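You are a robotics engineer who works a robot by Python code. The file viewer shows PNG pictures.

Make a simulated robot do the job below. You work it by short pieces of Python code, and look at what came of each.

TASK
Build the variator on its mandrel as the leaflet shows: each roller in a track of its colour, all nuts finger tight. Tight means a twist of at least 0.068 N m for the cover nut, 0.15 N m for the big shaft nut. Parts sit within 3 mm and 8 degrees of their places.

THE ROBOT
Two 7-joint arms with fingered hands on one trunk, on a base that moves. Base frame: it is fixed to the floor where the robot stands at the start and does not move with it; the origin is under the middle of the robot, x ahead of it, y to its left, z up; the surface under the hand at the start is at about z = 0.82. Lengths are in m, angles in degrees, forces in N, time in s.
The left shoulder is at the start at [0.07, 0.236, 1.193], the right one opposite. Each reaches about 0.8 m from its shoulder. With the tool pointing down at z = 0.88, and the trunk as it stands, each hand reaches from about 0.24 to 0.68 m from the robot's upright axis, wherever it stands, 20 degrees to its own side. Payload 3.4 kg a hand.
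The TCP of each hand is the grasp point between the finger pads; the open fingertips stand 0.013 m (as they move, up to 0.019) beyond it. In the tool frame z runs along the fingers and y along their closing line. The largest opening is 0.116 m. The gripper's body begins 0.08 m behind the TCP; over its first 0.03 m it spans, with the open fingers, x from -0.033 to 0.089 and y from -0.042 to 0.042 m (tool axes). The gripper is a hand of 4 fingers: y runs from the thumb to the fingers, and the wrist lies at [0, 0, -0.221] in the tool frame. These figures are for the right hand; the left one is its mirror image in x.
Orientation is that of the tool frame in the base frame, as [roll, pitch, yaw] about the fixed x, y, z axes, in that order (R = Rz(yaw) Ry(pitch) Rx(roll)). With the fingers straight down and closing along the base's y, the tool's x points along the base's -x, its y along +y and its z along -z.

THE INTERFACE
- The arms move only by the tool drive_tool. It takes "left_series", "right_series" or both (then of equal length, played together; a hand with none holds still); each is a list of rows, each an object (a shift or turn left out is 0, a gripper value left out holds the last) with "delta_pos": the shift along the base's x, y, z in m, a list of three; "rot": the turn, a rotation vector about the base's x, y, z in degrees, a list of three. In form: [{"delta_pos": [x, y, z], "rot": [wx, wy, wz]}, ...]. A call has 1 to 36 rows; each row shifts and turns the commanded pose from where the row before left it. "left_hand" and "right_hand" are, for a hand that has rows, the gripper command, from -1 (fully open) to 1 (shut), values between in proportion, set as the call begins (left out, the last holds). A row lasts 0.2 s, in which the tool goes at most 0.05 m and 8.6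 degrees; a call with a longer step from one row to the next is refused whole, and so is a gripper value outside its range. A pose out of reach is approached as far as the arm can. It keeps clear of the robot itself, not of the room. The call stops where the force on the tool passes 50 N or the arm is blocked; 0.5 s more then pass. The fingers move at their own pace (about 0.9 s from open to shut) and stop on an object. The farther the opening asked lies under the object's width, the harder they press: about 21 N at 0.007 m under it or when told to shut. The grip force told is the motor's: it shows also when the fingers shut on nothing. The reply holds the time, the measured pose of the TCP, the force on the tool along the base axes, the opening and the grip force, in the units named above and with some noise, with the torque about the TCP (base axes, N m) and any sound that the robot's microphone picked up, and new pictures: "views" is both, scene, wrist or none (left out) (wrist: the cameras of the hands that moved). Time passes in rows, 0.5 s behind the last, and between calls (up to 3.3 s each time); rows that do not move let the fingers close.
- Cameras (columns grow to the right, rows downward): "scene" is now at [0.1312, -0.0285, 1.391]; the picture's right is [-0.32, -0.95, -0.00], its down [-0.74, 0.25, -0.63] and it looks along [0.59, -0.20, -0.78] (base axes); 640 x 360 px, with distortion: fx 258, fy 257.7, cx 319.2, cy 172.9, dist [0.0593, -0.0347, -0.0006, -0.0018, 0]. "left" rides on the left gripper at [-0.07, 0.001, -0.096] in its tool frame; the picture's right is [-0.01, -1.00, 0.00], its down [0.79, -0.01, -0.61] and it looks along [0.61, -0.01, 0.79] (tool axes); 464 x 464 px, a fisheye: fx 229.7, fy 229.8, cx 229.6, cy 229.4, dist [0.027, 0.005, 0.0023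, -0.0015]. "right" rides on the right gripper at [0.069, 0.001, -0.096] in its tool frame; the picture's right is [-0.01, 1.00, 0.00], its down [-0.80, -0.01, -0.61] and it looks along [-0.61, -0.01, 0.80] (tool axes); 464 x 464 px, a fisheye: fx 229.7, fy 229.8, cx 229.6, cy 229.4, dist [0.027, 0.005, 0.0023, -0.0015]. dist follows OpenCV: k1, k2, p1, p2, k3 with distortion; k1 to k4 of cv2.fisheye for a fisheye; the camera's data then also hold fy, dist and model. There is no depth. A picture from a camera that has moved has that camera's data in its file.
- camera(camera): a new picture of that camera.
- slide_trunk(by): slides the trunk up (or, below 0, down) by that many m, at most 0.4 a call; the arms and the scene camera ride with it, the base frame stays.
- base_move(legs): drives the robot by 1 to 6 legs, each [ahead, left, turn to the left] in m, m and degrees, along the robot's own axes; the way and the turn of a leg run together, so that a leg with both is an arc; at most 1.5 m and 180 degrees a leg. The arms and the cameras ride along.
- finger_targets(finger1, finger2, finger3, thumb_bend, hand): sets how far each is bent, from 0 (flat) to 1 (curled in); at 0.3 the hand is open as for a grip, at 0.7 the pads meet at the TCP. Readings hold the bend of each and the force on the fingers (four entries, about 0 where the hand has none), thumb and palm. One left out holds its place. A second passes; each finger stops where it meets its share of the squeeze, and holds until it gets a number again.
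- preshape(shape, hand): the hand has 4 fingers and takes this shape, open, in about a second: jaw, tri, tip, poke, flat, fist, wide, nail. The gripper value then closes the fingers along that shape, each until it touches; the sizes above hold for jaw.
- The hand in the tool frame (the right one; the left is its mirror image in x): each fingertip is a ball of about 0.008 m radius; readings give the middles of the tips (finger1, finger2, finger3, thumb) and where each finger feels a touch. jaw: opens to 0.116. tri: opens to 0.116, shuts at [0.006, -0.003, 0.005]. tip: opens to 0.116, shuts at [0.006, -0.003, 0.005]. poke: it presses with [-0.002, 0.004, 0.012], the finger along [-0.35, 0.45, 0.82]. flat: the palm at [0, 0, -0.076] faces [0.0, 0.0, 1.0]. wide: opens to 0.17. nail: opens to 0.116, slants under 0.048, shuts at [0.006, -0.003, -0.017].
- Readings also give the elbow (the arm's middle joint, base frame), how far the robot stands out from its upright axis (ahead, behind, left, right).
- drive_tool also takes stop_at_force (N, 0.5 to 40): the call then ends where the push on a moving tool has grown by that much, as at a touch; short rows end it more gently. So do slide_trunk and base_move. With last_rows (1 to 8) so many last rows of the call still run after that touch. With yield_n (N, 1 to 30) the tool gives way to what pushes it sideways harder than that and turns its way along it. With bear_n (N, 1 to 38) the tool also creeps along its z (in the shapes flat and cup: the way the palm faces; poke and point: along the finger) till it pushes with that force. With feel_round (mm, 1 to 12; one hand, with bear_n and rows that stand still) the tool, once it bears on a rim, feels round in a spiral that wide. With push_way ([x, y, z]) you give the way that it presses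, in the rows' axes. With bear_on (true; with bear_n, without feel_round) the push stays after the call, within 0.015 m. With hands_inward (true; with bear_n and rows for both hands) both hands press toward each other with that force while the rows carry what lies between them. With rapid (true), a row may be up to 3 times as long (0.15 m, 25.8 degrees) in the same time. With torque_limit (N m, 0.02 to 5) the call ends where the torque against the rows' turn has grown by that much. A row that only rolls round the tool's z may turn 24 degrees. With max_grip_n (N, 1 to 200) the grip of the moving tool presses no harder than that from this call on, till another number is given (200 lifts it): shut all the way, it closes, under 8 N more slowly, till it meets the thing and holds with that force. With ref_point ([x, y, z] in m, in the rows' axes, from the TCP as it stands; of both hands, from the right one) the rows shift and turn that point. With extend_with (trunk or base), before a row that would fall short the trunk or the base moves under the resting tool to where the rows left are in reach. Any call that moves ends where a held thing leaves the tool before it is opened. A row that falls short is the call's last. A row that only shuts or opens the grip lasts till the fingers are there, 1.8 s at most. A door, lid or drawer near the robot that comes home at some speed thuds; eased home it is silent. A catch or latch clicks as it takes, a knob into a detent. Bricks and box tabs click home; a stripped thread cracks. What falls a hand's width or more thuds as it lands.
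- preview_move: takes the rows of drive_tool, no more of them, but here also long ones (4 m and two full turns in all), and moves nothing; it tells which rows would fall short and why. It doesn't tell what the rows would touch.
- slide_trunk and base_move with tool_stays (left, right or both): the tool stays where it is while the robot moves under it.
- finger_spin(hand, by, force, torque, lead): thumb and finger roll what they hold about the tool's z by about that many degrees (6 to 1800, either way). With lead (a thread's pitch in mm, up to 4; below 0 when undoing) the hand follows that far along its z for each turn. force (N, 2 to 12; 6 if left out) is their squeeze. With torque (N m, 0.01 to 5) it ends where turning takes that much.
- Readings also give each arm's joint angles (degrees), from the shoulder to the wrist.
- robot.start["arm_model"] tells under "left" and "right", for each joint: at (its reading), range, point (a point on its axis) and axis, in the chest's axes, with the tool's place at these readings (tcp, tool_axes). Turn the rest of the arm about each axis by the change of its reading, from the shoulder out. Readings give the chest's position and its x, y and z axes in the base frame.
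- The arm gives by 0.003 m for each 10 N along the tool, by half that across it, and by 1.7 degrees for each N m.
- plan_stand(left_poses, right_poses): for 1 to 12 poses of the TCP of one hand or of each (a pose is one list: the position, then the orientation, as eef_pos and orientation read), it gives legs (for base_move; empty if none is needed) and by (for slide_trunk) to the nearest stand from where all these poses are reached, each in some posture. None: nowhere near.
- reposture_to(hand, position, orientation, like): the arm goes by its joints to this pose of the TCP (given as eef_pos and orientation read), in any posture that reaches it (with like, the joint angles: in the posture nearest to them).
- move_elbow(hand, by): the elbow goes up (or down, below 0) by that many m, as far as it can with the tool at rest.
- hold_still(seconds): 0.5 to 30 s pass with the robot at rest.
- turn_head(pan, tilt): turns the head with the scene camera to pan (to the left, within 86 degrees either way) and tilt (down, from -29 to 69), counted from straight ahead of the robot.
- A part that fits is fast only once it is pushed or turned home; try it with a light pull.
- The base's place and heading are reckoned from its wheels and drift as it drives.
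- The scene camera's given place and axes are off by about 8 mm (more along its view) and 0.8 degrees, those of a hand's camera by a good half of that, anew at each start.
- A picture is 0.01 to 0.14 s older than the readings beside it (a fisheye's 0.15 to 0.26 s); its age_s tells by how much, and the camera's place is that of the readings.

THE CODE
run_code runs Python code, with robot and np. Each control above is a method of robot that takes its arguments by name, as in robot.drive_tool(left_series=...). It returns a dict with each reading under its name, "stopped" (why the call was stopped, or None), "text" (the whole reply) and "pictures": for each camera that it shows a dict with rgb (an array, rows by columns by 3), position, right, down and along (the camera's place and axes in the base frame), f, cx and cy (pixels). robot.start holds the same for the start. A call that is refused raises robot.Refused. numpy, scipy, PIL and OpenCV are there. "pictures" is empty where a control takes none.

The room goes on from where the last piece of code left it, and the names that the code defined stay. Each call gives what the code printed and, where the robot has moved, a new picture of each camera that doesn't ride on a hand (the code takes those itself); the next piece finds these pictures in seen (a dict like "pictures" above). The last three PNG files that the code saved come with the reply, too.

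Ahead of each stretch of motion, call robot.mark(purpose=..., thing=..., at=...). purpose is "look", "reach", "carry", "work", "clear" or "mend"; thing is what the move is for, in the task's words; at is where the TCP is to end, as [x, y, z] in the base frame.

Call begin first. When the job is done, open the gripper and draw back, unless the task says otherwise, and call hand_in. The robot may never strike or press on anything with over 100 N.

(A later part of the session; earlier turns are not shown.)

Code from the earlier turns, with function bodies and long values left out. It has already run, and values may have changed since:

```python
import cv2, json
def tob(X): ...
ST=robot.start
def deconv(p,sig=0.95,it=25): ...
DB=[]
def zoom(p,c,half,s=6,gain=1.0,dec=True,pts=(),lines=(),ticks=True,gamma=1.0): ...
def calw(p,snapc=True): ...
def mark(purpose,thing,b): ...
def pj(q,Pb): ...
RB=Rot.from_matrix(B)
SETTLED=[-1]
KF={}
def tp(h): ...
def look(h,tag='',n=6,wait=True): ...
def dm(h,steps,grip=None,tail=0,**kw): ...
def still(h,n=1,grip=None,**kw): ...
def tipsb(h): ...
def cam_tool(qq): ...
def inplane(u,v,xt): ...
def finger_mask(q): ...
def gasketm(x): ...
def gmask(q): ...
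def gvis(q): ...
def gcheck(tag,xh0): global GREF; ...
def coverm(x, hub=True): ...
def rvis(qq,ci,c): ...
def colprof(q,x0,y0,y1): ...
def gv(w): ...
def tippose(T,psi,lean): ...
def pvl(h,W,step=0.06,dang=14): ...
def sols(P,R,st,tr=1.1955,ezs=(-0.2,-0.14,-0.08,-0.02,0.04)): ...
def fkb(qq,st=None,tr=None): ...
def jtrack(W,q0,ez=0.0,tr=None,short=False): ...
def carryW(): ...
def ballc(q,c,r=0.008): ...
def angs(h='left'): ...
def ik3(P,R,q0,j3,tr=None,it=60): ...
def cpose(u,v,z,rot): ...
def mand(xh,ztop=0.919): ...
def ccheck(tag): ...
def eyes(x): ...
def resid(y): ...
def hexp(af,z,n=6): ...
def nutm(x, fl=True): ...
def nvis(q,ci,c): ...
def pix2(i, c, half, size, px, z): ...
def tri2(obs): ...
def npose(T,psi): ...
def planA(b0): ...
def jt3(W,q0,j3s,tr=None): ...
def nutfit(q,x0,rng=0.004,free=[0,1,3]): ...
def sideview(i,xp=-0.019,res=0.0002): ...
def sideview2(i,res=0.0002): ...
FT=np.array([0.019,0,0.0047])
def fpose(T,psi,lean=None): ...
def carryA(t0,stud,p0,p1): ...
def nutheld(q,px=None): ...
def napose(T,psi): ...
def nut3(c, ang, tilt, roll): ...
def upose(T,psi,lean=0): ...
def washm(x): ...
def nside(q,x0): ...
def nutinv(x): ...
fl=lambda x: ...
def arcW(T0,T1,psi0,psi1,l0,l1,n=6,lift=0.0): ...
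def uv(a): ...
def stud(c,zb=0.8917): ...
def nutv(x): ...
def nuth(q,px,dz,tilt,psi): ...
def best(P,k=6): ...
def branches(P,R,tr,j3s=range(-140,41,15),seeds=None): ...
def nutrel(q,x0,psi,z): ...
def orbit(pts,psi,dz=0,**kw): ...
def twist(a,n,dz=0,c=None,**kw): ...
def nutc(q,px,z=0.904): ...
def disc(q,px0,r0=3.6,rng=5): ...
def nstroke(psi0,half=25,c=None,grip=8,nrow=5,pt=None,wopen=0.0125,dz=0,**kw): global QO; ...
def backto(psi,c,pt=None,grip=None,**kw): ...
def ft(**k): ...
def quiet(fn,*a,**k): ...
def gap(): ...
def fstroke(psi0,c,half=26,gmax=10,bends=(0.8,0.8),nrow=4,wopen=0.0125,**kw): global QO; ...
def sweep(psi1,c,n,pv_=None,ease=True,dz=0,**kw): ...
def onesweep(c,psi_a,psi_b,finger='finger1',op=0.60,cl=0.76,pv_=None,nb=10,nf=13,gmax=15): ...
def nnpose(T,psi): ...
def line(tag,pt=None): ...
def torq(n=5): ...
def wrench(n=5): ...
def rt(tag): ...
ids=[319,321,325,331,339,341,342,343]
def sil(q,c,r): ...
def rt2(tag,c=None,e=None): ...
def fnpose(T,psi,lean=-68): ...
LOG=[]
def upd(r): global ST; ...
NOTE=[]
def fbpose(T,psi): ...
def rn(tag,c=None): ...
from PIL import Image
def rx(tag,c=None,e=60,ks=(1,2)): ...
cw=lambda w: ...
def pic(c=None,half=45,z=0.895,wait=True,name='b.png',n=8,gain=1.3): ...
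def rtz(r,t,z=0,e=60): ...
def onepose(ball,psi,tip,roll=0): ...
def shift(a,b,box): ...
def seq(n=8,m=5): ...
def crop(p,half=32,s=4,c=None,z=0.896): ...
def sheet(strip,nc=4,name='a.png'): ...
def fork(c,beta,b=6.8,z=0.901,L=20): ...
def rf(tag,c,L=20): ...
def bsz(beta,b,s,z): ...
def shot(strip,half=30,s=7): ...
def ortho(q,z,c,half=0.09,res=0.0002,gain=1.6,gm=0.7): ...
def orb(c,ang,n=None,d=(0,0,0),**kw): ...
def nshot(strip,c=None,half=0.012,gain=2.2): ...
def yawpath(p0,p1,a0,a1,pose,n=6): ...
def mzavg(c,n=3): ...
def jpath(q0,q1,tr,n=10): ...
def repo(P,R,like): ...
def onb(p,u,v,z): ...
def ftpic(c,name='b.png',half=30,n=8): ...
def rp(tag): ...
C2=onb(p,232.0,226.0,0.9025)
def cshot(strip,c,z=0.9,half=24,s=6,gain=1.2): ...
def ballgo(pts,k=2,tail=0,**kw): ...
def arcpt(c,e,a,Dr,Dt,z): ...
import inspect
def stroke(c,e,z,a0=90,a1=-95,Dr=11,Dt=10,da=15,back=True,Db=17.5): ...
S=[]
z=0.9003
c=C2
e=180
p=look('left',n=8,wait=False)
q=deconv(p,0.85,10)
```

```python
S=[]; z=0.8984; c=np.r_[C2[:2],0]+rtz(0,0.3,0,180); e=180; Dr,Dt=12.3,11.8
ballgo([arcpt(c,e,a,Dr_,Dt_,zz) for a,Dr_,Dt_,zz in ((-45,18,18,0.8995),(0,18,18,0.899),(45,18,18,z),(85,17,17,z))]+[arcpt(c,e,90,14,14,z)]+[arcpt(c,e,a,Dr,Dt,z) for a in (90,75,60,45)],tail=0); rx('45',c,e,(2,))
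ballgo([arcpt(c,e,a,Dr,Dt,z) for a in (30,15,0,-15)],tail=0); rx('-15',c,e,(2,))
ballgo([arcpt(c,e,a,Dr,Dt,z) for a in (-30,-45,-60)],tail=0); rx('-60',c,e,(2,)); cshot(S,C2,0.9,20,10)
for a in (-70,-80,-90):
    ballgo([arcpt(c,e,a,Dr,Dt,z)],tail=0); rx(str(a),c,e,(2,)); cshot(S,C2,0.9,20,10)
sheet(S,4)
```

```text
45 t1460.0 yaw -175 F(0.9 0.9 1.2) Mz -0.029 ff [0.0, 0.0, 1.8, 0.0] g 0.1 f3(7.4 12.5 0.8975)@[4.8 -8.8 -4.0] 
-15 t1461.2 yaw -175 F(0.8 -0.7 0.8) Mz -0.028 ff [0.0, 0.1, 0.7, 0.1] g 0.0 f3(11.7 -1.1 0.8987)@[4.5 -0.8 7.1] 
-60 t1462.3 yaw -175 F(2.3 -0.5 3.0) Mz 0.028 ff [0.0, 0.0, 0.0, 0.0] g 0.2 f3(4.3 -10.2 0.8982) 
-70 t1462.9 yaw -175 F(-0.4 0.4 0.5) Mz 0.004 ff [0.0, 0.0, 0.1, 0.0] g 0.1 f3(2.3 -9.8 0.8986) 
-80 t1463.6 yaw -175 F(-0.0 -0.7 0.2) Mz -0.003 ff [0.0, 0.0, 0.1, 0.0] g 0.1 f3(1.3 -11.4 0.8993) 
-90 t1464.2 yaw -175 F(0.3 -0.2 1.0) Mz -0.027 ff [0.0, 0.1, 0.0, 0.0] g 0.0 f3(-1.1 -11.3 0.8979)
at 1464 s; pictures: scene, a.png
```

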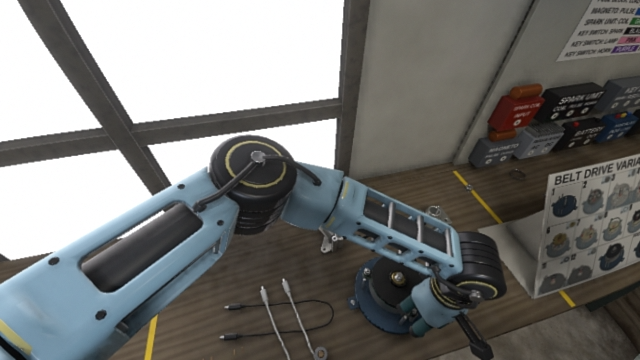

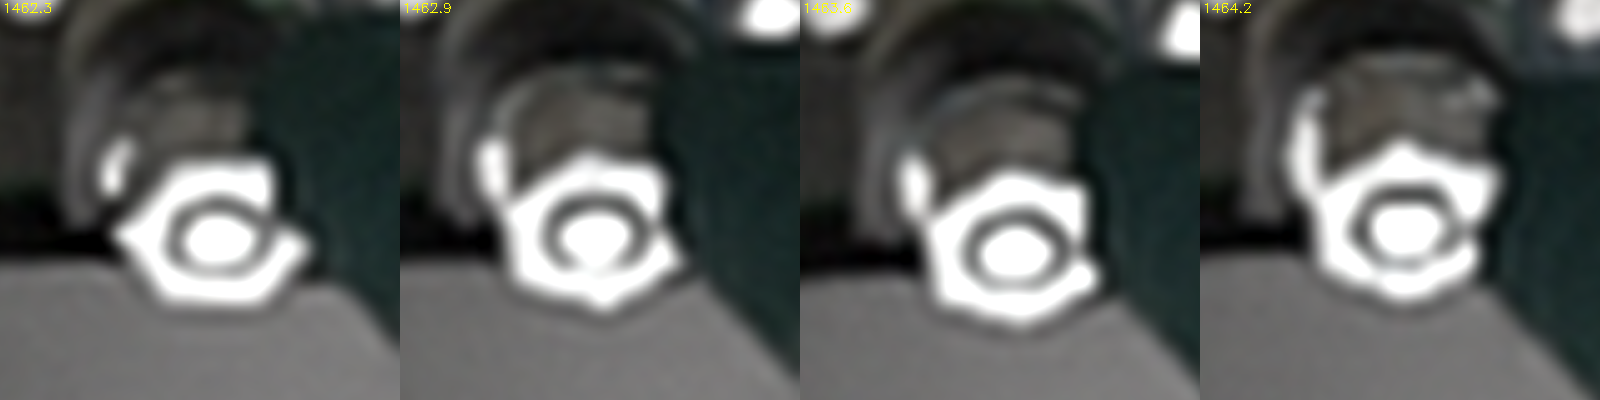

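```python
import linecache,re
ks=sorted([k for k in linecache.cache if str(k).startswith('code')],key=lambda s:int(re.sub(r'\D','',s) or 0))
print(len(ks),ks[:3],ks[-3:])
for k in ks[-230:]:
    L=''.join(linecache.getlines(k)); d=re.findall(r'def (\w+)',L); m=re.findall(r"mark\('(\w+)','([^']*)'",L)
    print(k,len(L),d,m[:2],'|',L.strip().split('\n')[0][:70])
```

```text
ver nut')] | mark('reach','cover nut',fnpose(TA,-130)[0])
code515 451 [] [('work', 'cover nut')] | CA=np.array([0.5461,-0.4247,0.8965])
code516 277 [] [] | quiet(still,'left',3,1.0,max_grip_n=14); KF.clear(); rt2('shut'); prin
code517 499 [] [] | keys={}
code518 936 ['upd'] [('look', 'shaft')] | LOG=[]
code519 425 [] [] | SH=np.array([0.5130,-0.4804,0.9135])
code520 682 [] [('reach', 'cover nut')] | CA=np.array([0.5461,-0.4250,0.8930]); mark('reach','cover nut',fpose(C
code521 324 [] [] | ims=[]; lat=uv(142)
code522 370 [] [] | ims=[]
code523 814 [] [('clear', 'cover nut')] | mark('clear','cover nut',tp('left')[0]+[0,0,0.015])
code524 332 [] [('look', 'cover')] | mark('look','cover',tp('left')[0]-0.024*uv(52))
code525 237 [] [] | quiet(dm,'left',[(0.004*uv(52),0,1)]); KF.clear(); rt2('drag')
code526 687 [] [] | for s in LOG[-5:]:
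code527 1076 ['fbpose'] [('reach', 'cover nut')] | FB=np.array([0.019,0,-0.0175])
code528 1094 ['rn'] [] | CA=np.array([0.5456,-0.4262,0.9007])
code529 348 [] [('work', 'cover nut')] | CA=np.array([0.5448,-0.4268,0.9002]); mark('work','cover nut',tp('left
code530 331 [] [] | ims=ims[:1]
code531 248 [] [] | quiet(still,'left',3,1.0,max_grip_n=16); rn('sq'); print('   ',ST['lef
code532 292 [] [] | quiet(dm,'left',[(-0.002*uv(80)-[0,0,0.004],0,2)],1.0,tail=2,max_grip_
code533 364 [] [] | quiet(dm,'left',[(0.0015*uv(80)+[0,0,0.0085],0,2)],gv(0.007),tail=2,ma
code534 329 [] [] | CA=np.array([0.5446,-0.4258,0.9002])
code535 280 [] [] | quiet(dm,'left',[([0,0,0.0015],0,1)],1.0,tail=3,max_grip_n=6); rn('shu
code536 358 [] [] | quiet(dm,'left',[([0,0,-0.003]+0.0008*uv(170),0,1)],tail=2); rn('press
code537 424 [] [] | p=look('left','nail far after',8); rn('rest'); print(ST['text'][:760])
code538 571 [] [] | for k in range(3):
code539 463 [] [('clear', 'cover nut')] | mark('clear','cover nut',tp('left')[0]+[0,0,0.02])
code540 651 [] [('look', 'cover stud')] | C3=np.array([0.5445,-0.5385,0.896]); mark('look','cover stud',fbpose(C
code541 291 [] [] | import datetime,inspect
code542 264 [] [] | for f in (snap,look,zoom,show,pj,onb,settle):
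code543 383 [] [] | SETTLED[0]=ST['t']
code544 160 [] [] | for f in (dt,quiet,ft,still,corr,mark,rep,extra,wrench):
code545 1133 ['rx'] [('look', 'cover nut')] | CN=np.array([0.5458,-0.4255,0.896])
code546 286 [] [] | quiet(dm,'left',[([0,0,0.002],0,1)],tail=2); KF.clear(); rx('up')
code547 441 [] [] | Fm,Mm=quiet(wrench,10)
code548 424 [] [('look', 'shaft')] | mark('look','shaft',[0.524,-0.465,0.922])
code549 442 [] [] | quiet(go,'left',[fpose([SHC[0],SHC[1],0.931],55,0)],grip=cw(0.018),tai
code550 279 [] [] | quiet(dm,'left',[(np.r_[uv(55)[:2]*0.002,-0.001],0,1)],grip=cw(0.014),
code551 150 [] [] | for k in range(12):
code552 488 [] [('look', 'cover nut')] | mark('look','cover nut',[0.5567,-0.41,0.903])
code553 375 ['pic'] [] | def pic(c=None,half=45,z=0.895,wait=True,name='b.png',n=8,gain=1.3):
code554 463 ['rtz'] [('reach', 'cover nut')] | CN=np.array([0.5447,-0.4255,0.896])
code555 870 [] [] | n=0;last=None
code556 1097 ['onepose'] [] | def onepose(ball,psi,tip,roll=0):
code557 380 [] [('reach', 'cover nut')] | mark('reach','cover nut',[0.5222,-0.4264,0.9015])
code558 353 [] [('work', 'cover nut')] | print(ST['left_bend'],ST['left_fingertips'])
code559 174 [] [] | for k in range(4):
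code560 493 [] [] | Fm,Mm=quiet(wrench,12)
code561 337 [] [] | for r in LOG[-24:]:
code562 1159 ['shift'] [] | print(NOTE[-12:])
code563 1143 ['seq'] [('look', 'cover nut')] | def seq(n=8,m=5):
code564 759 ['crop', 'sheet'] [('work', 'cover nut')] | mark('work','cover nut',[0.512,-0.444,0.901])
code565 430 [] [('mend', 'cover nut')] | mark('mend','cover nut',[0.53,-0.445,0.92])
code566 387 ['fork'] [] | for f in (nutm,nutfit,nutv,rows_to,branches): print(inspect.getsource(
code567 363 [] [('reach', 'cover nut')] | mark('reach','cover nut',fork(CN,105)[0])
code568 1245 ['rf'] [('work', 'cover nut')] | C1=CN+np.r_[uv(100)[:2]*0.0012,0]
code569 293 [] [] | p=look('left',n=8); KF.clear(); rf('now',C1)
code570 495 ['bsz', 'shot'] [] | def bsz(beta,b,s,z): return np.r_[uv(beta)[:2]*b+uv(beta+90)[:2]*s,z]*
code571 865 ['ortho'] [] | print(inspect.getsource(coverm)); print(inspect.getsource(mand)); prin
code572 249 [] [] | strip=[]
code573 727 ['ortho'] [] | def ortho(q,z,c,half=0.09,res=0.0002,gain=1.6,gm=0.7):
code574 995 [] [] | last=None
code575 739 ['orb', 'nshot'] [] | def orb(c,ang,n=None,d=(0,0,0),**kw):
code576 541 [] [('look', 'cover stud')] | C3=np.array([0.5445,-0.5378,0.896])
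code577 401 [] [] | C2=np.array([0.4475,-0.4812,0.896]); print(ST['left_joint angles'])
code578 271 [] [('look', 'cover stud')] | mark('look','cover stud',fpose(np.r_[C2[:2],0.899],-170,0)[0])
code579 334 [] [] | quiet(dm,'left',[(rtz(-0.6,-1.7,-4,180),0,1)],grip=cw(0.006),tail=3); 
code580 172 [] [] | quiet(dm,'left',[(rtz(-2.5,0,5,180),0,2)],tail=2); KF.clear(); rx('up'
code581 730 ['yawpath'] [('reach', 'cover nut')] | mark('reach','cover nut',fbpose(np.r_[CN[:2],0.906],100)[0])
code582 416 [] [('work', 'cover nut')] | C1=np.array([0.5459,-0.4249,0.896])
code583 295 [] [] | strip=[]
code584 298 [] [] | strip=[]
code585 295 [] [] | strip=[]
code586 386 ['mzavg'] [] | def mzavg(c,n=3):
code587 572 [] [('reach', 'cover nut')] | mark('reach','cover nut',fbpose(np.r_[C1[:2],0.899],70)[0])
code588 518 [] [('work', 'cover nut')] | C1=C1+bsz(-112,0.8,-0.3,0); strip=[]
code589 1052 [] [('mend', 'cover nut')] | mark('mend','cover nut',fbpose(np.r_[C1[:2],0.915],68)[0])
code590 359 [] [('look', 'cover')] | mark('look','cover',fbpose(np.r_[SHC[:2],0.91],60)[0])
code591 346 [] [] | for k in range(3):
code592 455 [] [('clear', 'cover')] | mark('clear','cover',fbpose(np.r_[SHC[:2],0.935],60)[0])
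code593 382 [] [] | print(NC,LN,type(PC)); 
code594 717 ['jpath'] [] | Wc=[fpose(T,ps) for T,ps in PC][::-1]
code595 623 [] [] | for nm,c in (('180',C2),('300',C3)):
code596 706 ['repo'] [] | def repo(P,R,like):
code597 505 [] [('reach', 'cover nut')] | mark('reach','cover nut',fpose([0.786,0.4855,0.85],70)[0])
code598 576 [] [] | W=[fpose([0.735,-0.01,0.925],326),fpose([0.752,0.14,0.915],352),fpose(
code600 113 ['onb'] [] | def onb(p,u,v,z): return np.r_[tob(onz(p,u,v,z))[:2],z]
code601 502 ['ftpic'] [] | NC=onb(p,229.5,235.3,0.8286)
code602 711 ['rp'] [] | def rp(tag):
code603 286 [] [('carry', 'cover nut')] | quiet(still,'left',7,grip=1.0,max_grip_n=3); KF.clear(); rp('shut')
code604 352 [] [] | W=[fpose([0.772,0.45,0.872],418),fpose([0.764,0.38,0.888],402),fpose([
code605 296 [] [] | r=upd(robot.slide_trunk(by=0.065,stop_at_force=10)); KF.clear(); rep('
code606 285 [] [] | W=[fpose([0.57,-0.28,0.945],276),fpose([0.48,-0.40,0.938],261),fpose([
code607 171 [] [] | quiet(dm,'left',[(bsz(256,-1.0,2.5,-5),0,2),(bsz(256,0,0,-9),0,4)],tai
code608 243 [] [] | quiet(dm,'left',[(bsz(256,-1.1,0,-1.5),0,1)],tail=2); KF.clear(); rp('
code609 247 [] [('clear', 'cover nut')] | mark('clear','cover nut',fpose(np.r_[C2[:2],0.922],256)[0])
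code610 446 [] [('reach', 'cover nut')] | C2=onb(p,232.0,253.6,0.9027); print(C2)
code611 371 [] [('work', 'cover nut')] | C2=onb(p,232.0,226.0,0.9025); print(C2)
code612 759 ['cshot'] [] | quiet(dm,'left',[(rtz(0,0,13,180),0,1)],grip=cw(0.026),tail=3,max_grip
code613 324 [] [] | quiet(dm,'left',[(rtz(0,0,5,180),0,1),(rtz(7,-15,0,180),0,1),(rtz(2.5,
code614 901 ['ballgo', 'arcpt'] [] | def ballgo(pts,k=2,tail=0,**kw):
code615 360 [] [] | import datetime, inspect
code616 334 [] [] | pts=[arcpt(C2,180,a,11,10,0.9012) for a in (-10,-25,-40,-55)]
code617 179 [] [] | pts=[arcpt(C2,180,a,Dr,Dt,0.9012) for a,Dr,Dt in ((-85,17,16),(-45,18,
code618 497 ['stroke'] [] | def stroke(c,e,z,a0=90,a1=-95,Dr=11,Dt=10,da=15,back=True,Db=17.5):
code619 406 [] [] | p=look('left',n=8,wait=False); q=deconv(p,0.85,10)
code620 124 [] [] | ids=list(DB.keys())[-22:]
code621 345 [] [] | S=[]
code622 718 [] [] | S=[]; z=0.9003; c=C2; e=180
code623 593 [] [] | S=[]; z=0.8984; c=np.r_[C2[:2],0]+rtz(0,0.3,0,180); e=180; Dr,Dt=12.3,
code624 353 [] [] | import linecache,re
at 1464 s; pictures: none, as the robot has not moved
```

```python
from scipy import ndimage as ndi
def protr(p,c,show=None,half=16,s=8):
    p=calw(p) if 'cal' not in p and False else p
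    c0=pj(p,np.r_[c[:2],0.9015])[0]
    g=p['rgb'].astype(np.float32).mean(2)
    # recentre on the bright top
    y0,x0=int(c0[1]),int(c0[0]); sub=g[y0-22:y0+23,x0-22:x0+23]; L,n=ndi.label(sub>190); 
    if n==0: return None
    k=np.argmax(ndi.sum(sub>190,L,range(1,n+1)))+1; cy,cx=ndi.center_of_mass(ndi.binary_fill_holes(L==k)); cx+=x0-22; cy+=y0-22
    M=np.array([[1/s,0,cx-half],[0,1/s,cy-half]]); G=cv2.warpAffine(g,M,(2*half*s,2*half*s),flags=cv2.INTER_CUBIC|cv2.WARP_INVERSE_MAP)
    if show is not None: show.append(np.dstack([np.clip(G,0,255).astype(np.uint8)]*3))
    return cx,cy
S=[]
for i in (513,519,522,524,525,533,539,540,541,542,543,544):
    print(i,protr(DB[i],C2,S))
sheet(S,4)
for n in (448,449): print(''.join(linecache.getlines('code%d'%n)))
```

```text
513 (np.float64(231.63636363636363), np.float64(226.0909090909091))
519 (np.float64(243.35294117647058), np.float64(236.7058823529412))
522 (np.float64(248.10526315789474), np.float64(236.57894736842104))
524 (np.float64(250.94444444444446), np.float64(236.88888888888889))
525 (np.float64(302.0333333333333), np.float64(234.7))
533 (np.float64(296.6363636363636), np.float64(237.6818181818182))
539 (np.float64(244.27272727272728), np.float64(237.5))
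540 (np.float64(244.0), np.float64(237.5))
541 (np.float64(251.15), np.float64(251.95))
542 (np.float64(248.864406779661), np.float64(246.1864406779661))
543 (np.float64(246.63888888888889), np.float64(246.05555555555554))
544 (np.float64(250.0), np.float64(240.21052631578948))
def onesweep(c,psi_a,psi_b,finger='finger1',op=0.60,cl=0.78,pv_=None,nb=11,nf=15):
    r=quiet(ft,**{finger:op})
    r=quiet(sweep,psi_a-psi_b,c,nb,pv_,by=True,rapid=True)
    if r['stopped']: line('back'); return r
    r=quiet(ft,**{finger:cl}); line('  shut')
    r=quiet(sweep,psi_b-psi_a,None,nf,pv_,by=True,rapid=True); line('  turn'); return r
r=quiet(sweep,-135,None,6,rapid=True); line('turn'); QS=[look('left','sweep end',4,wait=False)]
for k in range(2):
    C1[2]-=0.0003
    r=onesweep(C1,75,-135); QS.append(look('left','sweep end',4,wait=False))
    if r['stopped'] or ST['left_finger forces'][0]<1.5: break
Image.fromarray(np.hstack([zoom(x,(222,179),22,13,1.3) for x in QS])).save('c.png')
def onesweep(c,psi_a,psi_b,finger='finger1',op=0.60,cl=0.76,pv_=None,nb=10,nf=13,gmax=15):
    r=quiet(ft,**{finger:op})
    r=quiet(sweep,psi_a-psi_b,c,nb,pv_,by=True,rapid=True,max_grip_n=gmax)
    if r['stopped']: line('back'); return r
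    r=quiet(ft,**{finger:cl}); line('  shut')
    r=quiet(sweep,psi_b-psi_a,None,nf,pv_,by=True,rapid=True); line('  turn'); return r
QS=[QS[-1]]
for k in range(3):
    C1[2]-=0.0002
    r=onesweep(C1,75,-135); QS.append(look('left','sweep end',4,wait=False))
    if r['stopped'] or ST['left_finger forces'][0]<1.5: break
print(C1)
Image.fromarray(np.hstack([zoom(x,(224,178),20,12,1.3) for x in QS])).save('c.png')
at 1464 s; pictures: a.png
```

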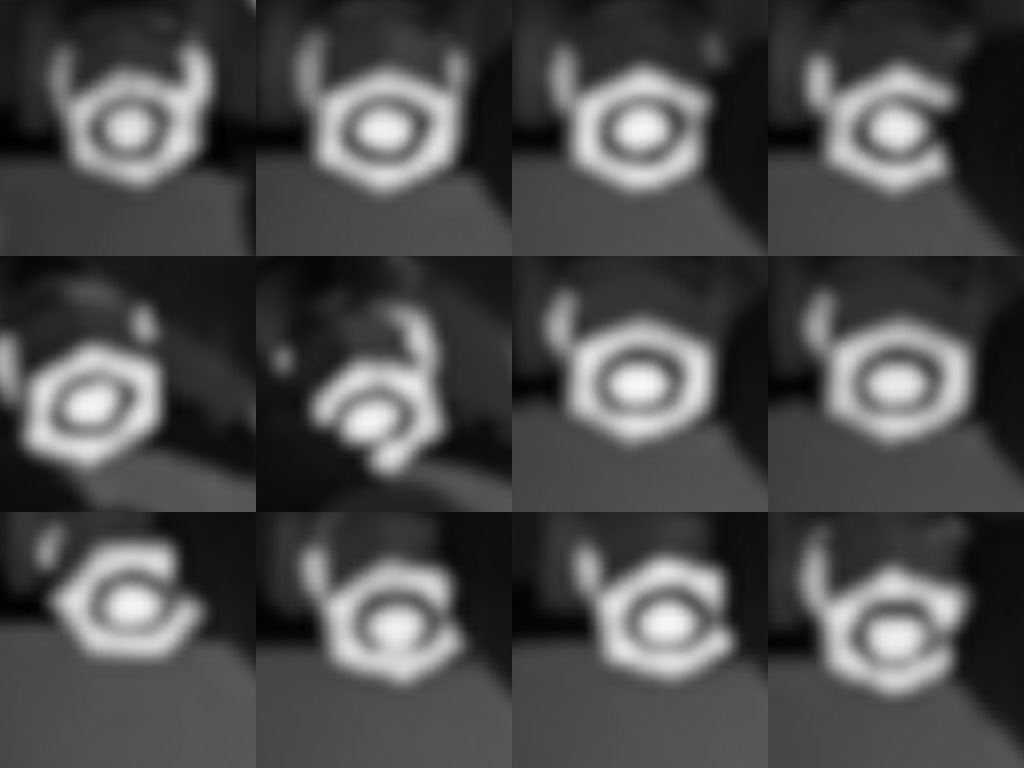

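```python
for d in DB[270:420]:
    s=d.get('st',{})
    if d['cam']!='left' or 'left_finger forces' not in s: continue
    ff=s['left_finger forces']
    if max(ff)<1.0: continue
    T=np.array(s['left_fingertips']); tc=s.get('left_touch') or [None]*4
    print(d['id'],d.get('tag'),'t%.0f'%s['t'],s['left_shape'],'g',s['left_gripper_force'],'ff',ff[:3],ff[4],'gapN %.1f gapF %.1f'%((T[0,1]-T[3,1])*1e3,(T[1,1]-T[2,1])*1e3),'z%.4f'%s['left_eef_pos'][2],[None if tc[k] is None else list(np.round((np.array(tc[k])-T[k])*1e3).astype(int).tolist()) for k in range(4) if tc[k] is not None])
```

```text
274 nutA foot pinched t692 tip g 2.9 ff [0.1, 2.4, 2.5] 0.0 gapN 12.6 gapF 19.1 z0.8351 [[0, -5, 3], [1, 5, 3]]
275 before drag t692 tip g 2.9 ff [0.1, 2.4, 2.5] 0.0 gapN 12.6 gapF 19.1 z0.8351 [[0, -5, 3], [1, 5, 3]]
281 inverted pinched t698 tip g 2.3 ff [0.1, 3.5, 3.5] 0.0 gapN 13.8 gapF 21.5 z0.8347 [[-1, -5, 2], [0, 4, 2]]
282 inverted dragged t700 tip g 2.3 ff [0.1, 3.2, 3.0] 0.1 gapN 13.8 gapF 21.5 z0.8357 [[-1, -5, 3], [0, 6, 3]]
291 nutA closed t719 tip g 1.9 ff [0.0, 3.0, 3.0] 0.0 gapN 13.1 gapF 23.5 z0.8472 [[0, -6, 1], [1, 7, 1]]
292 nutA pressed t720 tip g 1.5 ff [0.0, 3.2, 3.5] 0.0 gapN 11.8 gapF 23.0 z0.8464 [[0, -7, 0], [1, 6, 2]]
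293 nutA pressed 2 t721 tip g 2.2 ff [0.0, 4.0, 3.8] 0.0 gapN 11.8 gapF 22.5 z0.8461 [[1, -6, 2], [1, 5, 0]]
294 nutA lifted deep t723 tip g 2.1 ff [0.1, 3.1, 3.1] 0.0 gapN 11.8 gapF 22.5 z0.8511 [[0, -7, 0], [0, 6, 0]]
295 tips on bench t725 tip g 0.1 ff [0.0, 2.8, 2.3] 0.1 gapN 28.7 gapF 27.0 z0.8463 [[6, 1, 7], [5, -1, 6]]
296 nutA closed deep t726 tip g 2.9 ff [0.1, 6.4, 7.0] 0.1 gapN 12.1 gapF 21.7 z0.8464 [[3, -3, 4], [1, 3, 3]]
297 nutA lifted deep 2 t728 tip g 2.3 ff [0.1, 4.2, 4.2] 0.1 gapN 12.1 gapF 22.8 z0.8572 [[1, -6, 1], [1, 7, -1]]
298 nutA carry 1 t730 tip g 2.9 ff [0.0, 4.2, 4.2] 0.1 gapN 12.1 gapF 22.8 z0.9332 [[1, -7, 0], [0, 6, -1]]
299 nutA over stud60 t733 tip g 3.0 ff [0.0, 4.2, 4.3] 0.0 gapN 12.1 gapF 22.8 z0.9491 [[1, -6, -1], [0, 7, -2]]
300 nutA low over stud60 t734 tip g 3.0 ff [0.0, 4.3, 4.2] 0.1 gapN 12.1 gapF 22.8 z0.9323 [[0, -6, 0], [1, 6, -1]]
301 nutA on stud60 t738 tip g 3.4 ff [0.0, 3.6, 2.6] 0.0 gapN 12.1 gapF 20.6 z0.9218 [[0, -6, 0], [0, 5, 0]]
302 nutA on stud60 b t738 tip g 3.4 ff [0.0, 3.6, 2.6] 0.0 gapN 12.1 gapF 20.6 z0.9218 [[0, -6, 0], [0, 5, 0]]
304 nutA left on stud t739 tip g 3.4 ff [0.0, 3.1, 4.7] 0.0 gapN 8.9 gapF 10.5 z0.9230 [[2, -1, 5], [0, 2, 5]]
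308 spin test t762 tip g 4.0 ff [4.6, 0.1, 0.0] 4.8 gapN 21.9 gapF 13.1 z0.9070 [[0, -5, 0], [-1, 5, -1]]
311 pinched on stud t768 tip g 3.6 ff [2.5, 0.0, 0.1] 3.9 gapN 23.7 gapF 13.9 z0.9070 [[2, -6, 1], [2, 5, 2]]
312 twisted 20 t770 tip g 3.5 ff [2.2, 0.1, 0.0] 3.1 gapN 22.5 gapF 13.9 z0.9073 [[1, -7, 1], [0, 6, 2]]
313 pinched 8N t775 tip g 7.9 ff [6.5, 0.0, 0.0] 6.6 gapN 21.7 gapF 10.8 z0.9062 [[0, -6, 0], [2, 6, 0]]
314 twisted 45 t777 tip g 7.8 ff [6.4, 0.0, 0.0] 8.2 gapN 21.1 gapF 10.8 z0.9076 [[0, -7, 0], [1, 5, 0]]
315 stroke t781 tip g 3.2 ff [5.3, 0.0, 0.1] 6.3 gapN 19.4 gapF 12.1 z0.9062 [[1, -4, 0], [0, 6, 0]]
316 stroke t785 tip g 4.7 ff [2.8, 0.1, 0.1] 4.0 gapN 11.8 gapF 8.5 z0.9079 [[1, -3, 5], [1, 2, 5]]
317 stroke t791 tip g 7.8 ff [7.0, 0.0, 0.1] 8.1 gapN 20.8 gapF 11.3 z0.9067 [[1, -5, 0], [1, 5, 2]]
319 ref t791 tip g 7.8 ff [7.0, 0.0, 0.1] 8.1 gapN 20.8 gapF 11.3 z0.9067 [[1, -5, 0], [1, 5, 2]]
321 stroke deep t795 tip g 3.5 ff [5.2, 0.1, 0.0] 5.0 gapN 22.6 gapF 12.5 z0.9032 [[0, -6, 0], [0, 6, 0]]
323 stroke t799 tip g 8.8 ff [5.7, 0.0, 0.0] 6.5 gapN 22.4 gapF 9.6 z0.9046 [[1, -6, 0], [1, 6, 1]]
325 stroke t804 tip g 7.3 ff [8.2, 0.0, 0.0] 8.3 gapN 20.3 gapF 10.1 z0.9031 [[0, -6, 1], [1, 4, 0]]
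330 ft closed t812 fingers g 12.7 ff [9.9, 0.0, 0.0] 15.8 gapN 20.8 gapF 30.3 z0.9035 [[1, -5, 0], [1, 5, 1]]
331 half t814 fingers g 13.3 ff [10.3, 0.0, 0.1] 16.8 gapN 20.8 gapF 30.3 z0.9035 [[0, -5, 0], [1, 6, -1]]
333 stroke t821 fingers g 5.7 ff [3.8, 0.0, 0.0] 7.8 gapN 10.6 gapF 29.4 z0.9060 [[0, -1, 5], [3, 0, 8]]
337 one finger on t834 fingers g 0.4 ff [1.5, 0.0, 0.1] 0.1 gapN 107.9 gapF 186.4 z0.9035 [[1, -6, 0]]
338 one finger half t836 fingers g 1.0 ff [2.8, 0.0, 0.0] 0.0 gapN 107.9 gapF 186.4 z0.9042 [[-1, -6, 0]]
339 one finger on t838 fingers g 1.8 ff [3.3, 0.0, 0.0] 0.0 gapN 107.9 gapF 186.4 z0.9045 [[-1, -6, 0]]
340 one finger 30 t839 fingers g 1.4 ff [2.9, 0.1, 0.0] 0.0 gapN 107.3 gapF 186.4 z0.9043 [[-2, -7, 1]]
341 sweep end t841 fingers g 1.2 ff [2.5, 0.0, 0.0] 0.0 gapN 106.5 gapF 186.4 z0.9033 [[-2, -6, 0]]
342 sweep end t849 fingers g 1.6 ff [3.3, 0.1, 0.1] 0.0 gapN 105.9 gapF 186.4 z0.9016 [[-1, -6, 0]]
343 sweep end t858 fingers g 2.3 ff [4.4, 0.0, 0.1] 0.1 gapN 106.9 gapF 186.4 z0.9026 [[-2, -6, 1]]
344 sweep end t867 fingers g 2.6 ff [5.8, 0.0, 0.0] 0.0 gapN 100.8 gapF 186.4 z0.9043 [[0, 0, 7]]
345 sweep end t875 fingers g 2.1 ff [4.4, 0.0, 0.0] 0.0 gapN 100.3 gapF 186.4 z0.9024 [[1, 0, 6]]
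346 sweep end t884 fingers g 3.8 ff [6.8, 0.0, 0.1] 0.1 gapN 100.8 gapF 186.4 z0.9020 [[1, -2, 8]]
351 seat 12 t892 tip g 9.2 ff [1.6, 0.1, 0.1] 0.2 gapN 10.5 gapF 8.3 z0.9058 [[3, -1, 8]]
355 nail down on cover t905 nail g 0.0 ff [0.1, 0.1, 0.1] 1.2 gapN 30.8 gapF 31.1 z0.8829 [[0, 3, 9]]
356 nail pinch t911 nail g 5.3 ff [4.9, 0.0, 0.0] 4.8 gapN 16.9 gapF 11.9 z0.8866 [[-2, -3, 6], [0, 2, 10]]
357 nail turn t912 nail g 8.4 ff [6.3, 0.0, 0.1] 7.5 gapN 16.5 gapF 8.2 z0.8858 [[-3, -3, 7], [1, 3, 9]]
358 nail turn t914 nail g 7.4 ff [6.0, 0.0, 0.0] 8.7 gapN 16.5 gapF 8.2 z0.8856 [[-2, -3, 7], [0, 3, 9]]
359 nutA t917 nail g 8.1 ff [4.8, 0.0, 0.0] 12.3 gapN 14.0 gapF 8.2 z0.8857 [[0, -4, 9], [-1, 5, 7]]
361 nutA shut t923 nail g 4.8 ff [6.1, 0.0, 0.1] 6.3 gapN 15.1 gapF 11.2 z0.8844 [[-1, -1, 8], [-1, 4, 6]]
398 swipe f3 t999 tip g 0.0 ff [0.1, 0.1, 1.1] 0.0 gapN 29.6 gapF 33.7 z0.9161 [[0, 1, 8]]
405 nail laid shut t1012 nail g 4.9 ff [0.1, 0.0, 2.7] 0.1 gapN 14.4 gapF 14.3 z0.9131 [[1, 3, 8]]
407 shaft pinch t1018 tip g 4.2 ff [0.0, 4.2, 4.7] 0.0 gapN 12.8 gapF 23.2 z0.9322 [[0, -6, -2], [-1, 6, 0]]
413 probe f3 low t1030 tip g 0.0 ff [0.0, 0.1, 2.5] 0.0 gapN 29.8 gapF 35.7 z0.9134 [[0, 1, -2]]
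at 1464 s; pictures: none, as the robot has not moved
```

```python
def stroke(c,e,z,Dr=11.8,Dt=11.4,da=15,a0=90,a1=-90,k=2,zb=None,ret=True):
    zb=z+0.002 if zb is None else zb
    pts=[]
    if ret: pts=[arcpt(c,e,a,D,D,zz) for a,D,zz in ((-88,19,z),(-70,25,zb),(-35,26,zb),(0,26,zb),(35,26,zb),(70,25,zb),(88,21,z),(90,16,z))]
    pts+=[arcpt(c,e,a0,Dr+1.5,Dt+1.5,z)]+[arcpt(c,e,a,Dr,Dt,z) for a in np.arange(a0,a1-1,-da)]
    r=ballgo(pts,k=k,tail=0); rx('end',c,e,(k,)); return r
def eye(S,c,tag=''):
    SETTLED[0]=ST['t']; p=look('left',n=6); im=zoom(p,pj(p,np.r_[c[:2],0.898])[0],20,10,gain=1.15,gamma=0.8,ticks=False).copy(); cv2.putText(im,'%.0f %s'%(ST['t'],tag),(2,12),0,0.45,(255,255,0),1); S.append(im); return p
cc=np.r_[C2[:2],0]+rtz(0,0.8,0,180); S=[]
stroke(cc,180,0.8990); eye(S,C2)
stroke(cc,180,0.8990); eye(S,C2)
sheet(S,2)
```

```text
end t1469.2 yaw -175 F(1.0 -2.2 1.9) Mz 0.009 ff [0.0, 0.0, 0.1, 0.0] g 0.0 f3(-0.8 -12.1 0.8994) 
end t1474.5 yaw -175 F(0.7 -1.4 2.9) Mz -0.000 ff [0.0, 0.0, 0.2, 0.0] g 0.1 f3(-1.9 -10.8 0.8998)
at 1475 s; pictures: scene, a.png
```

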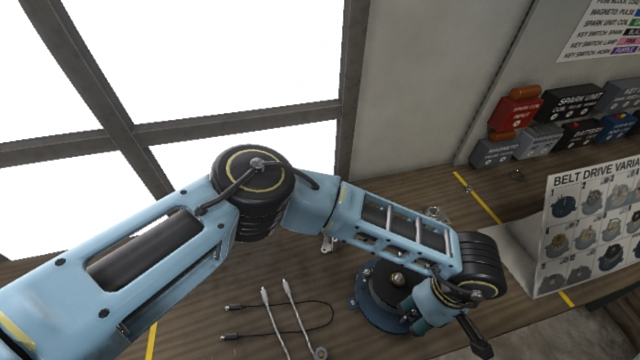

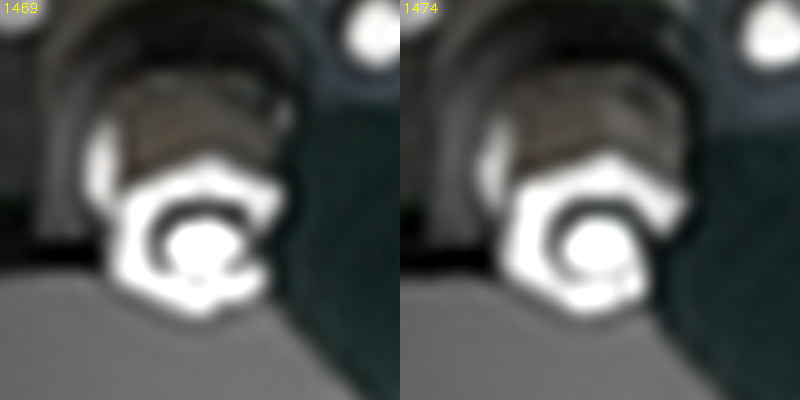

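```python
S=[]
for d in DB[519:526]+DB[537:]:
    s=d['st']; T=np.array(s['left_fingertips']); tc=s.get('left_touch') or [None]*4
    print(d['id'],'t%.1f'%s['t'],'ff',s['left_finger forces'][2],'F',np.round(tob(s.get('left_mean force',s['left_contact_force'])),1),'y3 %.1f z3 %.1f'%(T[2,1]*1e3,T[2,2]*1e3),'tcpz',s['left_eef_pos'][2],None if tc[2] is None else np.round((np.array(tc[2])-T[2])*1e3,1))
print(ST['text'][:900])
rs=[]
for k in range(6):
    r=upd(robot.hold_still(seconds=0.5)); print(ST['left_finger forces'][2],np.round(tob(ST['left_mean force']),1),ST['left_fingertips'][2],ST['left_touch'][2] if ST.get('left_touch') else None)
```

```text
519 t1423.0 ff 0.0 F [0.2 0.2 0.1] y3 -21.1 z3 5.4 tcpz 0.9074 None
520 t1423.7 ff 0.6 F [ 0.3 -0.3  0. ] y3 -21.1 z3 5.4 tcpz 0.9069 [-0.3  7.9 -0.3]
521 t1424.4 ff 0.5 F [-0.   0.4  0.2] y3 -20.3 z3 4.5 tcpz 0.9069 [0.  6.5 0.8]
522 t1425.3 ff 1.4 F [0.4 1.3 0.7] y3 -21.8 z3 4.9 tcpz 0.9069 [-0.5  7.   0.1]
523 t1426.5 ff 3.4 F [-0.1  2.9  1. ] y3 -21.8 z3 4.9 tcpz 0.906 [-1.5  4.9 -0.3]
524 t1427.4 ff 4.8 F [-0.4  4.5  1.1] y3 -23.2 z3 5.1 tcpz 0.9064 [ 0.5  6.  -0.4]
525 t1429.1 ff 0.0 F [-0.3 -0.1 -0.3] y3 -20.5 z3 5.1 tcpz 0.9056 None
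537 t1455.1 ff 0.0 F [-4.8  0.7  2.1] y3 -18.3 z3 3.8 tcpz 0.9056 None
538 t1456.4 ff 0.1 F [0.3 1.1 1.2] y3 -24.2 z3 5.3 tcpz 0.9048 None
539 t1457.5 ff 0.0 F [-1.   0.6 -0.4] y3 -21.3 z3 5.2 tcpz 0.9054 None
540 t1457.5 ff 0.0 F [-1.   0.6 -0.4] y3 -21.3 z3 5.2 tcpz 0.9054 None
541 t1462.3 ff 0.0 F [-2.3  0.5  3. ] y3 -21.7 z3 4.8 tcpz 0.9024 None
542 t1462.9 ff 0.1 F [ 0.4 -0.4  0.5] y3 -21.7 z3 4.8 tcpz 0.9035 None
543 t1463.6 ff 0.1 F [0.  0.7 0.2] y3 -21.7 z3 4.8 tcpz 0.9042 None
544 t1464.2 ff 0.0 F [-0.3  0.2  1. ] y3 -21.7 z3 4.8 tcpz 0.9024 None
545 t1469.2 ff 0.1 F [-1.   2.2  1.9] y3 -24.3 z3 5.2 tcpz 0.9043 None
546 t1474.5 ff 0.2 F [-0.7  1.4  2.9] y3 -23.4 z3 4.9 tcpz 0.9045 None
t: 1474.5
left_eef_pos: [0.2997, -0.5828, 0.9045]
left_orientation: [180.0, 0.2, -7.7]
left_contact_force: [-0.3, 1.5, 2.9]
left_moment: [0.1, -0.08, 0.03]
left_width: 0.0262
left_gripper_force: 0.1
left_shape: tip
left_bend: [0.61, 0.61, 0.59, 0.61]
left_finger forces: [0.0, 0.0, 0.2, 0.1, 0.0, 0.1]
left_fingertips: [[-0.0198, 0.0205, 0.0047], [0.0188, 0.0205, 0.0046], [0.0192, -0.0234, 0.0049], [-0.0187, -0.0219, 0.0052]]
left_joint angles: [82.8, -15.3, -108.6, 77.3, -93.2, 72.0, -145.6]
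left_elbow: [0.4724, -0.3428, 1.2209]
right_eef_pos: [0.1278, -0.7048, 1.1209]
right_orientation: [-179.7, 0.2, -172.1]
right_contact_force: [-0.4, 0.0, -0.8]
right_moment: [-0.03, 0.0, 0.02]
right_width: 0.0099
right_gripper_force: 0.0
right_shape: fingers
right_bend: [0.85, 0.0, 0.12, 0.56]
right_finger forces: [0.0, 0.0, 0.1, 0.0, 0.0, 0.0]
right_fingertips: [[0.019, -0.013, -0.0147], [-0.0191, 0.0
0.0 [-0.5  1.5  0.8] [0.0188, -0.0248, 0.0054] None
0.0 [0.3 1.5 0.8] [0.0188, -0.0248, 0.0054] None
0.1 [-0.1  1.3  0.9] [0.0188, -0.0248, 0.0054] None
0.0 [0.2 1.5 0.9] [0.0186, -0.0232, 0.0045] None
0.2 [0.1 1.3 0.9] [0.0186, -0.0232, 0.0045] None
0.3 [0.1 1.5 1.6] [0.0186, -0.0232, 0.0045] None
at 1481 s; pictures: scene
```

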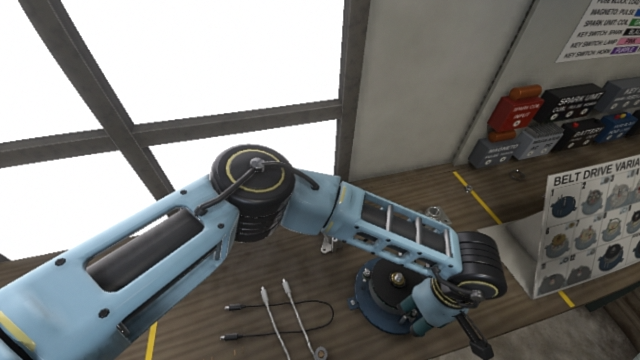

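```python
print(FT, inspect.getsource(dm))
b,R=tp('left'); tb=tipsb('left'); 
mid=b+(RB*R).apply([0.019,0,0.005]); print(mid, (tb[1]+tb[2])/2)
tgt=np.r_[C2[:2],0.8987]+rtz(0.3,-0.5,0,180)
quiet(dm,'left',[(tgt-mid,0,2)],grip=cw(0.018),tail=3); KF.clear(); rx('centred',C2,180)
S=[]; eye(S,C2,'open')
quiet(still,'left',4,grip=1.0,max_grip_n=5); KF.clear(); rx('shut',C2,180); eye(S,C2,'shut')
quiet(still,'left',3); rx('hold',C2,180); eye(S,C2,'hold')
sheet(S,3)
```

```text
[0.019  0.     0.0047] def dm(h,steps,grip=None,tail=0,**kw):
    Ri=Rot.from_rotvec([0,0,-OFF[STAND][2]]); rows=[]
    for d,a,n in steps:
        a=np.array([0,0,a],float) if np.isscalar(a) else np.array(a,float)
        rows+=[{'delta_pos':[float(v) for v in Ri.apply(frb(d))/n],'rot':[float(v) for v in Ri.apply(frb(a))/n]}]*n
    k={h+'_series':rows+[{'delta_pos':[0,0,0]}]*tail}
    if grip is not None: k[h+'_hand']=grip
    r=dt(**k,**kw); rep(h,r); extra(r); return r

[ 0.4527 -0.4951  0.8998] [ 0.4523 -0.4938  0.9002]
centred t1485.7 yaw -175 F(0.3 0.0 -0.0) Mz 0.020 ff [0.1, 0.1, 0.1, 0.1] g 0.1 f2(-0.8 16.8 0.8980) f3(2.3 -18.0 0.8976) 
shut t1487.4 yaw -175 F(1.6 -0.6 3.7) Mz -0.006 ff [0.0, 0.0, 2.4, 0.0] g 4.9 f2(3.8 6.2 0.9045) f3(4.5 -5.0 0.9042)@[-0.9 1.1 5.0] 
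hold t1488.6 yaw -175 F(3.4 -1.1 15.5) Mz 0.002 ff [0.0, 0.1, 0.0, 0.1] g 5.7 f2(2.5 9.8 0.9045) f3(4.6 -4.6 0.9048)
at 1489 s; pictures: scene, a.png
```

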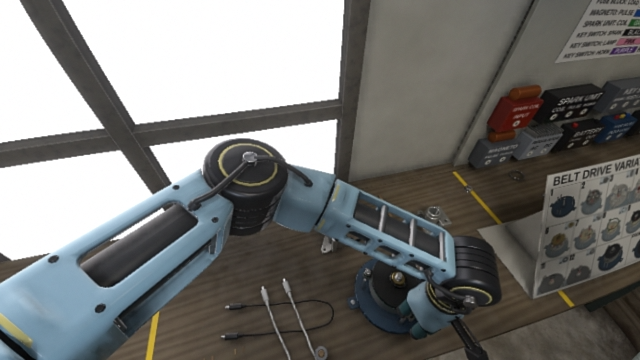

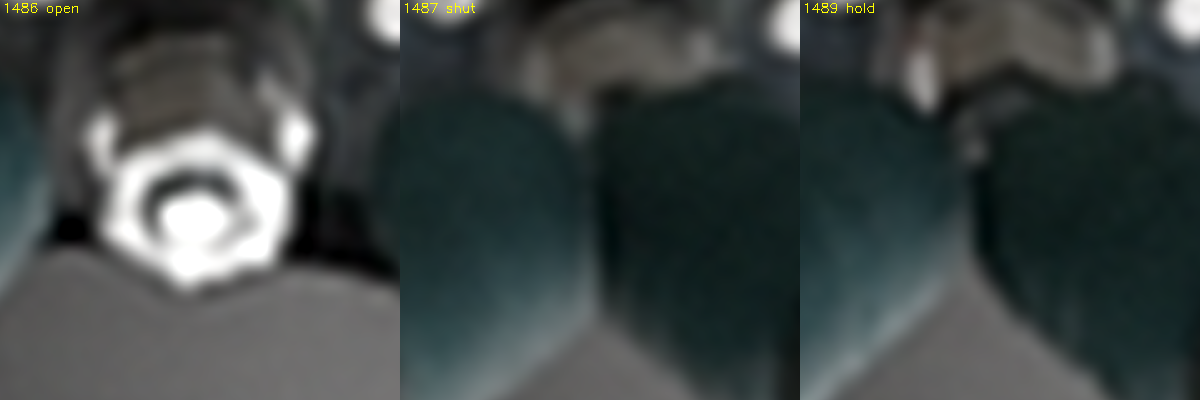

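```python
mark('mend','cover nut',tp('left')[0]-[0,0,0.005])
quiet(still,'left',5,grip=cw(0.016),max_grip_n=21); KF.clear(); rx('open',C2,180)
S=[]; eye(S,C2,'open')
for w in (0.0105,0.009,0.0075):
    quiet(still,'left',5,grip=cw(w)); KF.clear(); rx('w%.1f'%(w*1e3),C2,180); eye(S,C2,'w%.1f'%(w*1e3))
    if tipsb('left')[1:3,2].max()>0.9005: break
sheet(S,4)
```

```text
open t1491.9 yaw -175 F(0.3 0.1 0.8) Mz 0.012 ff [0.0, 0.1, 0.1, 0.1] g 0.2 f2(0.4 14.9 0.9061) f3(3.4 -15.6 0.9066) 
w10.5 t1493.3 yaw -175 F(-0.1 0.1 0.4) Mz -0.038 ff [0.1, 0.0, 0.1, 0.0] g 0.1 f2(0.4 12.8 0.9073) f3(2.8 -12.2 0.9065)
at 1493 s; pictures: scene, a.png
```

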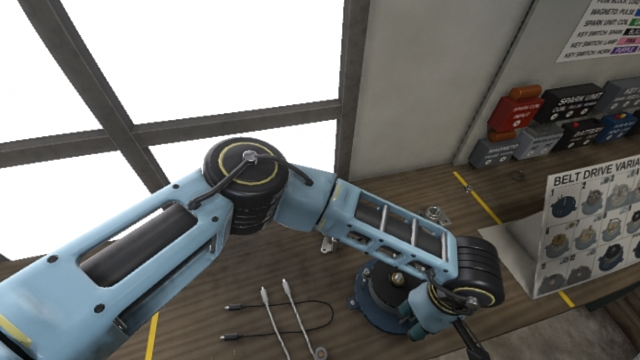

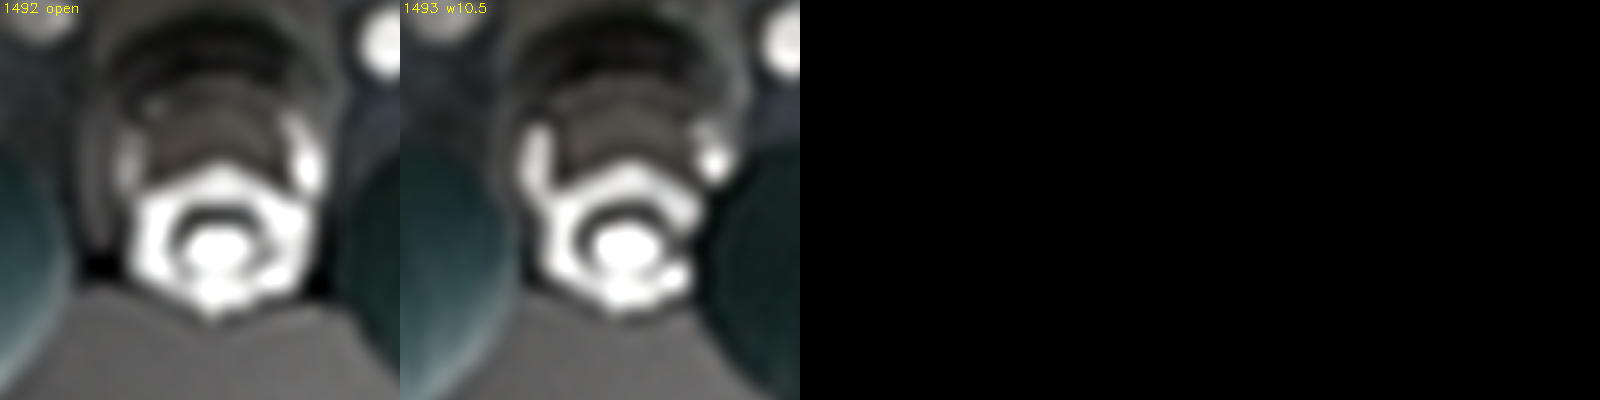

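```python
print(NOTE[-6:]); print(ST['stops so far'])
for s in LOG[-6:]:
    t=s if isinstance(s,str) else s['text']
    keep=[l for l in t.split('\n') if not l.startswith(('right_','chest','head','robot x','stands','trunk','left_elbow','left_joint','left_orient','left joints','left_shape'))]
    print(' | '.join(keep)[:900]); print()
```

```text
[(1079.9, "stopped in row 12 (left hand): the force on the tool changed by as much as was asked; the commanded pose now lies on the row's line, as far along as the tool got"), (1336.4, 'stopped in row 3 (left hand): the force on the tool passed its limit at 64 N (the readings are from after the stop); the commanded pose is now the measured one'), (1337.1, 'stopped in row 2 (left hand): the held thing left the tool; the commanded pose is now the measured one')]
2, the hardest at 64 N
t: 1481.3 | left_eef_pos: [0.2993, -0.5828, 0.9044] | left_contact_force: [1.3, 0.6, -0.4] | left_mean force: [0.5, 1.43, 1.56] | left_moment: [-0.02, 0.04, -0.01] | left_width: 0.0261 | left_gripper_force: 0.0 | left_bend: [0.61, 0.61, 0.59, 0.61] | left_finger forces: [0.0, 0.0, 0.3, 0.0, 0.0, 0.0] | left_fingertips: [[-0.0198, 0.0205, 0.0047], [0.0188, 0.0205, 0.0046], [0.0186, -0.0232, 0.0045], [-0.0187, -0.0219, 0.0052]] | stops so far: 2, the hardest at 64 N

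t: 1485.7 | left_eef_pos: [0.2978, -0.5679, 0.9018] | left_contact_force: [-0.5, 0.1, 0.6] | left_mean force: [-0.31, 0.04, -0.04] | left_moment: [0.0, 0.01, 0.02] | left_width: 0.0177 | left_gripper_force: 0.1 | left_bend: [0.64, 0.64, 0.64, 0.64] | left_finger forces: [0.1, 0.1, 0.1, 0.0, 0.1, 0.1] | left_fingertips: [[-0.0192, 0.0172, 0.0036], [0.0192, 0.017, 0.0043], [0.0193, -0.0179, 0.0046], [-0.0188, -0.0168, 0.0059]] | stops so far: 2, the hardest at 64 N

t: 1487.4 | left_eef_pos: [0.2953, -0.5673, 0.907] | left_contact_force: [-4.2, -0.8, 15.8] | left_mean force: [-1.38, 1.01, 3.67] | left_moment: [-0.03, -0.21, 0.01] | left_width: 0.0 | left_gripper_force: 4.9 | left_bend: [0.71, 0.71, 0.72, 0.7] | left_finger forces: [0.0, 0.0, 2.4, 0.0, 0.0, 0.0] | left_fingertips: [[-0.0187, 0.0066, 0.0031], [0.0186, 0.0068, 0.0034], [0.0189, -0.0044, 0.0036], [-0.0195, -0.0037, 0.0044]] | left_touch: [-, -, [0.018, -0.0033, 0.0086], -] | stops so far: 2, the hardest at 64 N

t: 1488.6 | left_eef_pos: [0.2972, -0.5674, 0.9071] | left_contact_force: [-2.3, 1.8, 15.3] | left_mean force: [-2.99, 1.87, 15.47] | left_moment: [0.03, -0.26, 0.03] | left_width: 0.0 | left_gripper_force: 5.7 | left_bend: [0.69, 0.68, 0.72, 0.7] | left_finger forces: [0.0, 0.1, 0.0, 0.0, 0.1, 0.1] | left_fingertips: [[-0.0194, 0.0089, 0.0052], [0.0196, 0.0105, 0.0034], [0.0188, -0.004, 0.003], [-0.0186, -0.0065, 0.0063]] | stops so far: 2, the hardest at 64 N

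t: 1491.9 | left_eef_pos: [0.2967, -0.5681, 0.9102] | left_contact_force: [0.6, -0.2, 0.1] | left_mean force: [-0.29, -0.07, 0.82] | left_moment: [-0.01, 0.01, 0.01] | left_width: 0.0159 | left_gripper_force: 0.2 | left_bend: [0.65, 0.65, 0.65, 0.64] | left_finger forces: [0.0, 0.1, 0.1, 0.0, 0.1, 0.0] | left_fingertips: [[-0.0189, 0.0164, 0.0051], [0.0191, 0.0148, 0.005], [0.0189, -0.0158, 0.0045], [-0.0196, -0.0159, 0.0039]] | stops so far: 2, the hardest at 64 N

t: 1493.3 | left_eef_pos: [0.2968, -0.568, 0.91] | left_contact_force: [0.9, -0.4, 0.0] | left_mean force: [0.08, -0.13, 0.41] | left_moment: [-0.01, 0.01, -0.04] | left_width: 0.012 | left_gripper_force: 0.1 | left_bend: [0.66, 0.66, 0.66, 0.66] | left_finger forces: [0.1, 0.0, 0.1, 0.0, 0.0, 0.0] | left_fingertips: [[-0.0191, 0.0128, 0.0052], [0.0192, 0.0129, 0.0036], [0.0191, -0.0123, 0.0044], [-0.0189, -0.0137, 0.0044]] | stops so far: 2, the hardest at 64 N
at 1493 s; pictures: none, as the robot has not moved
```

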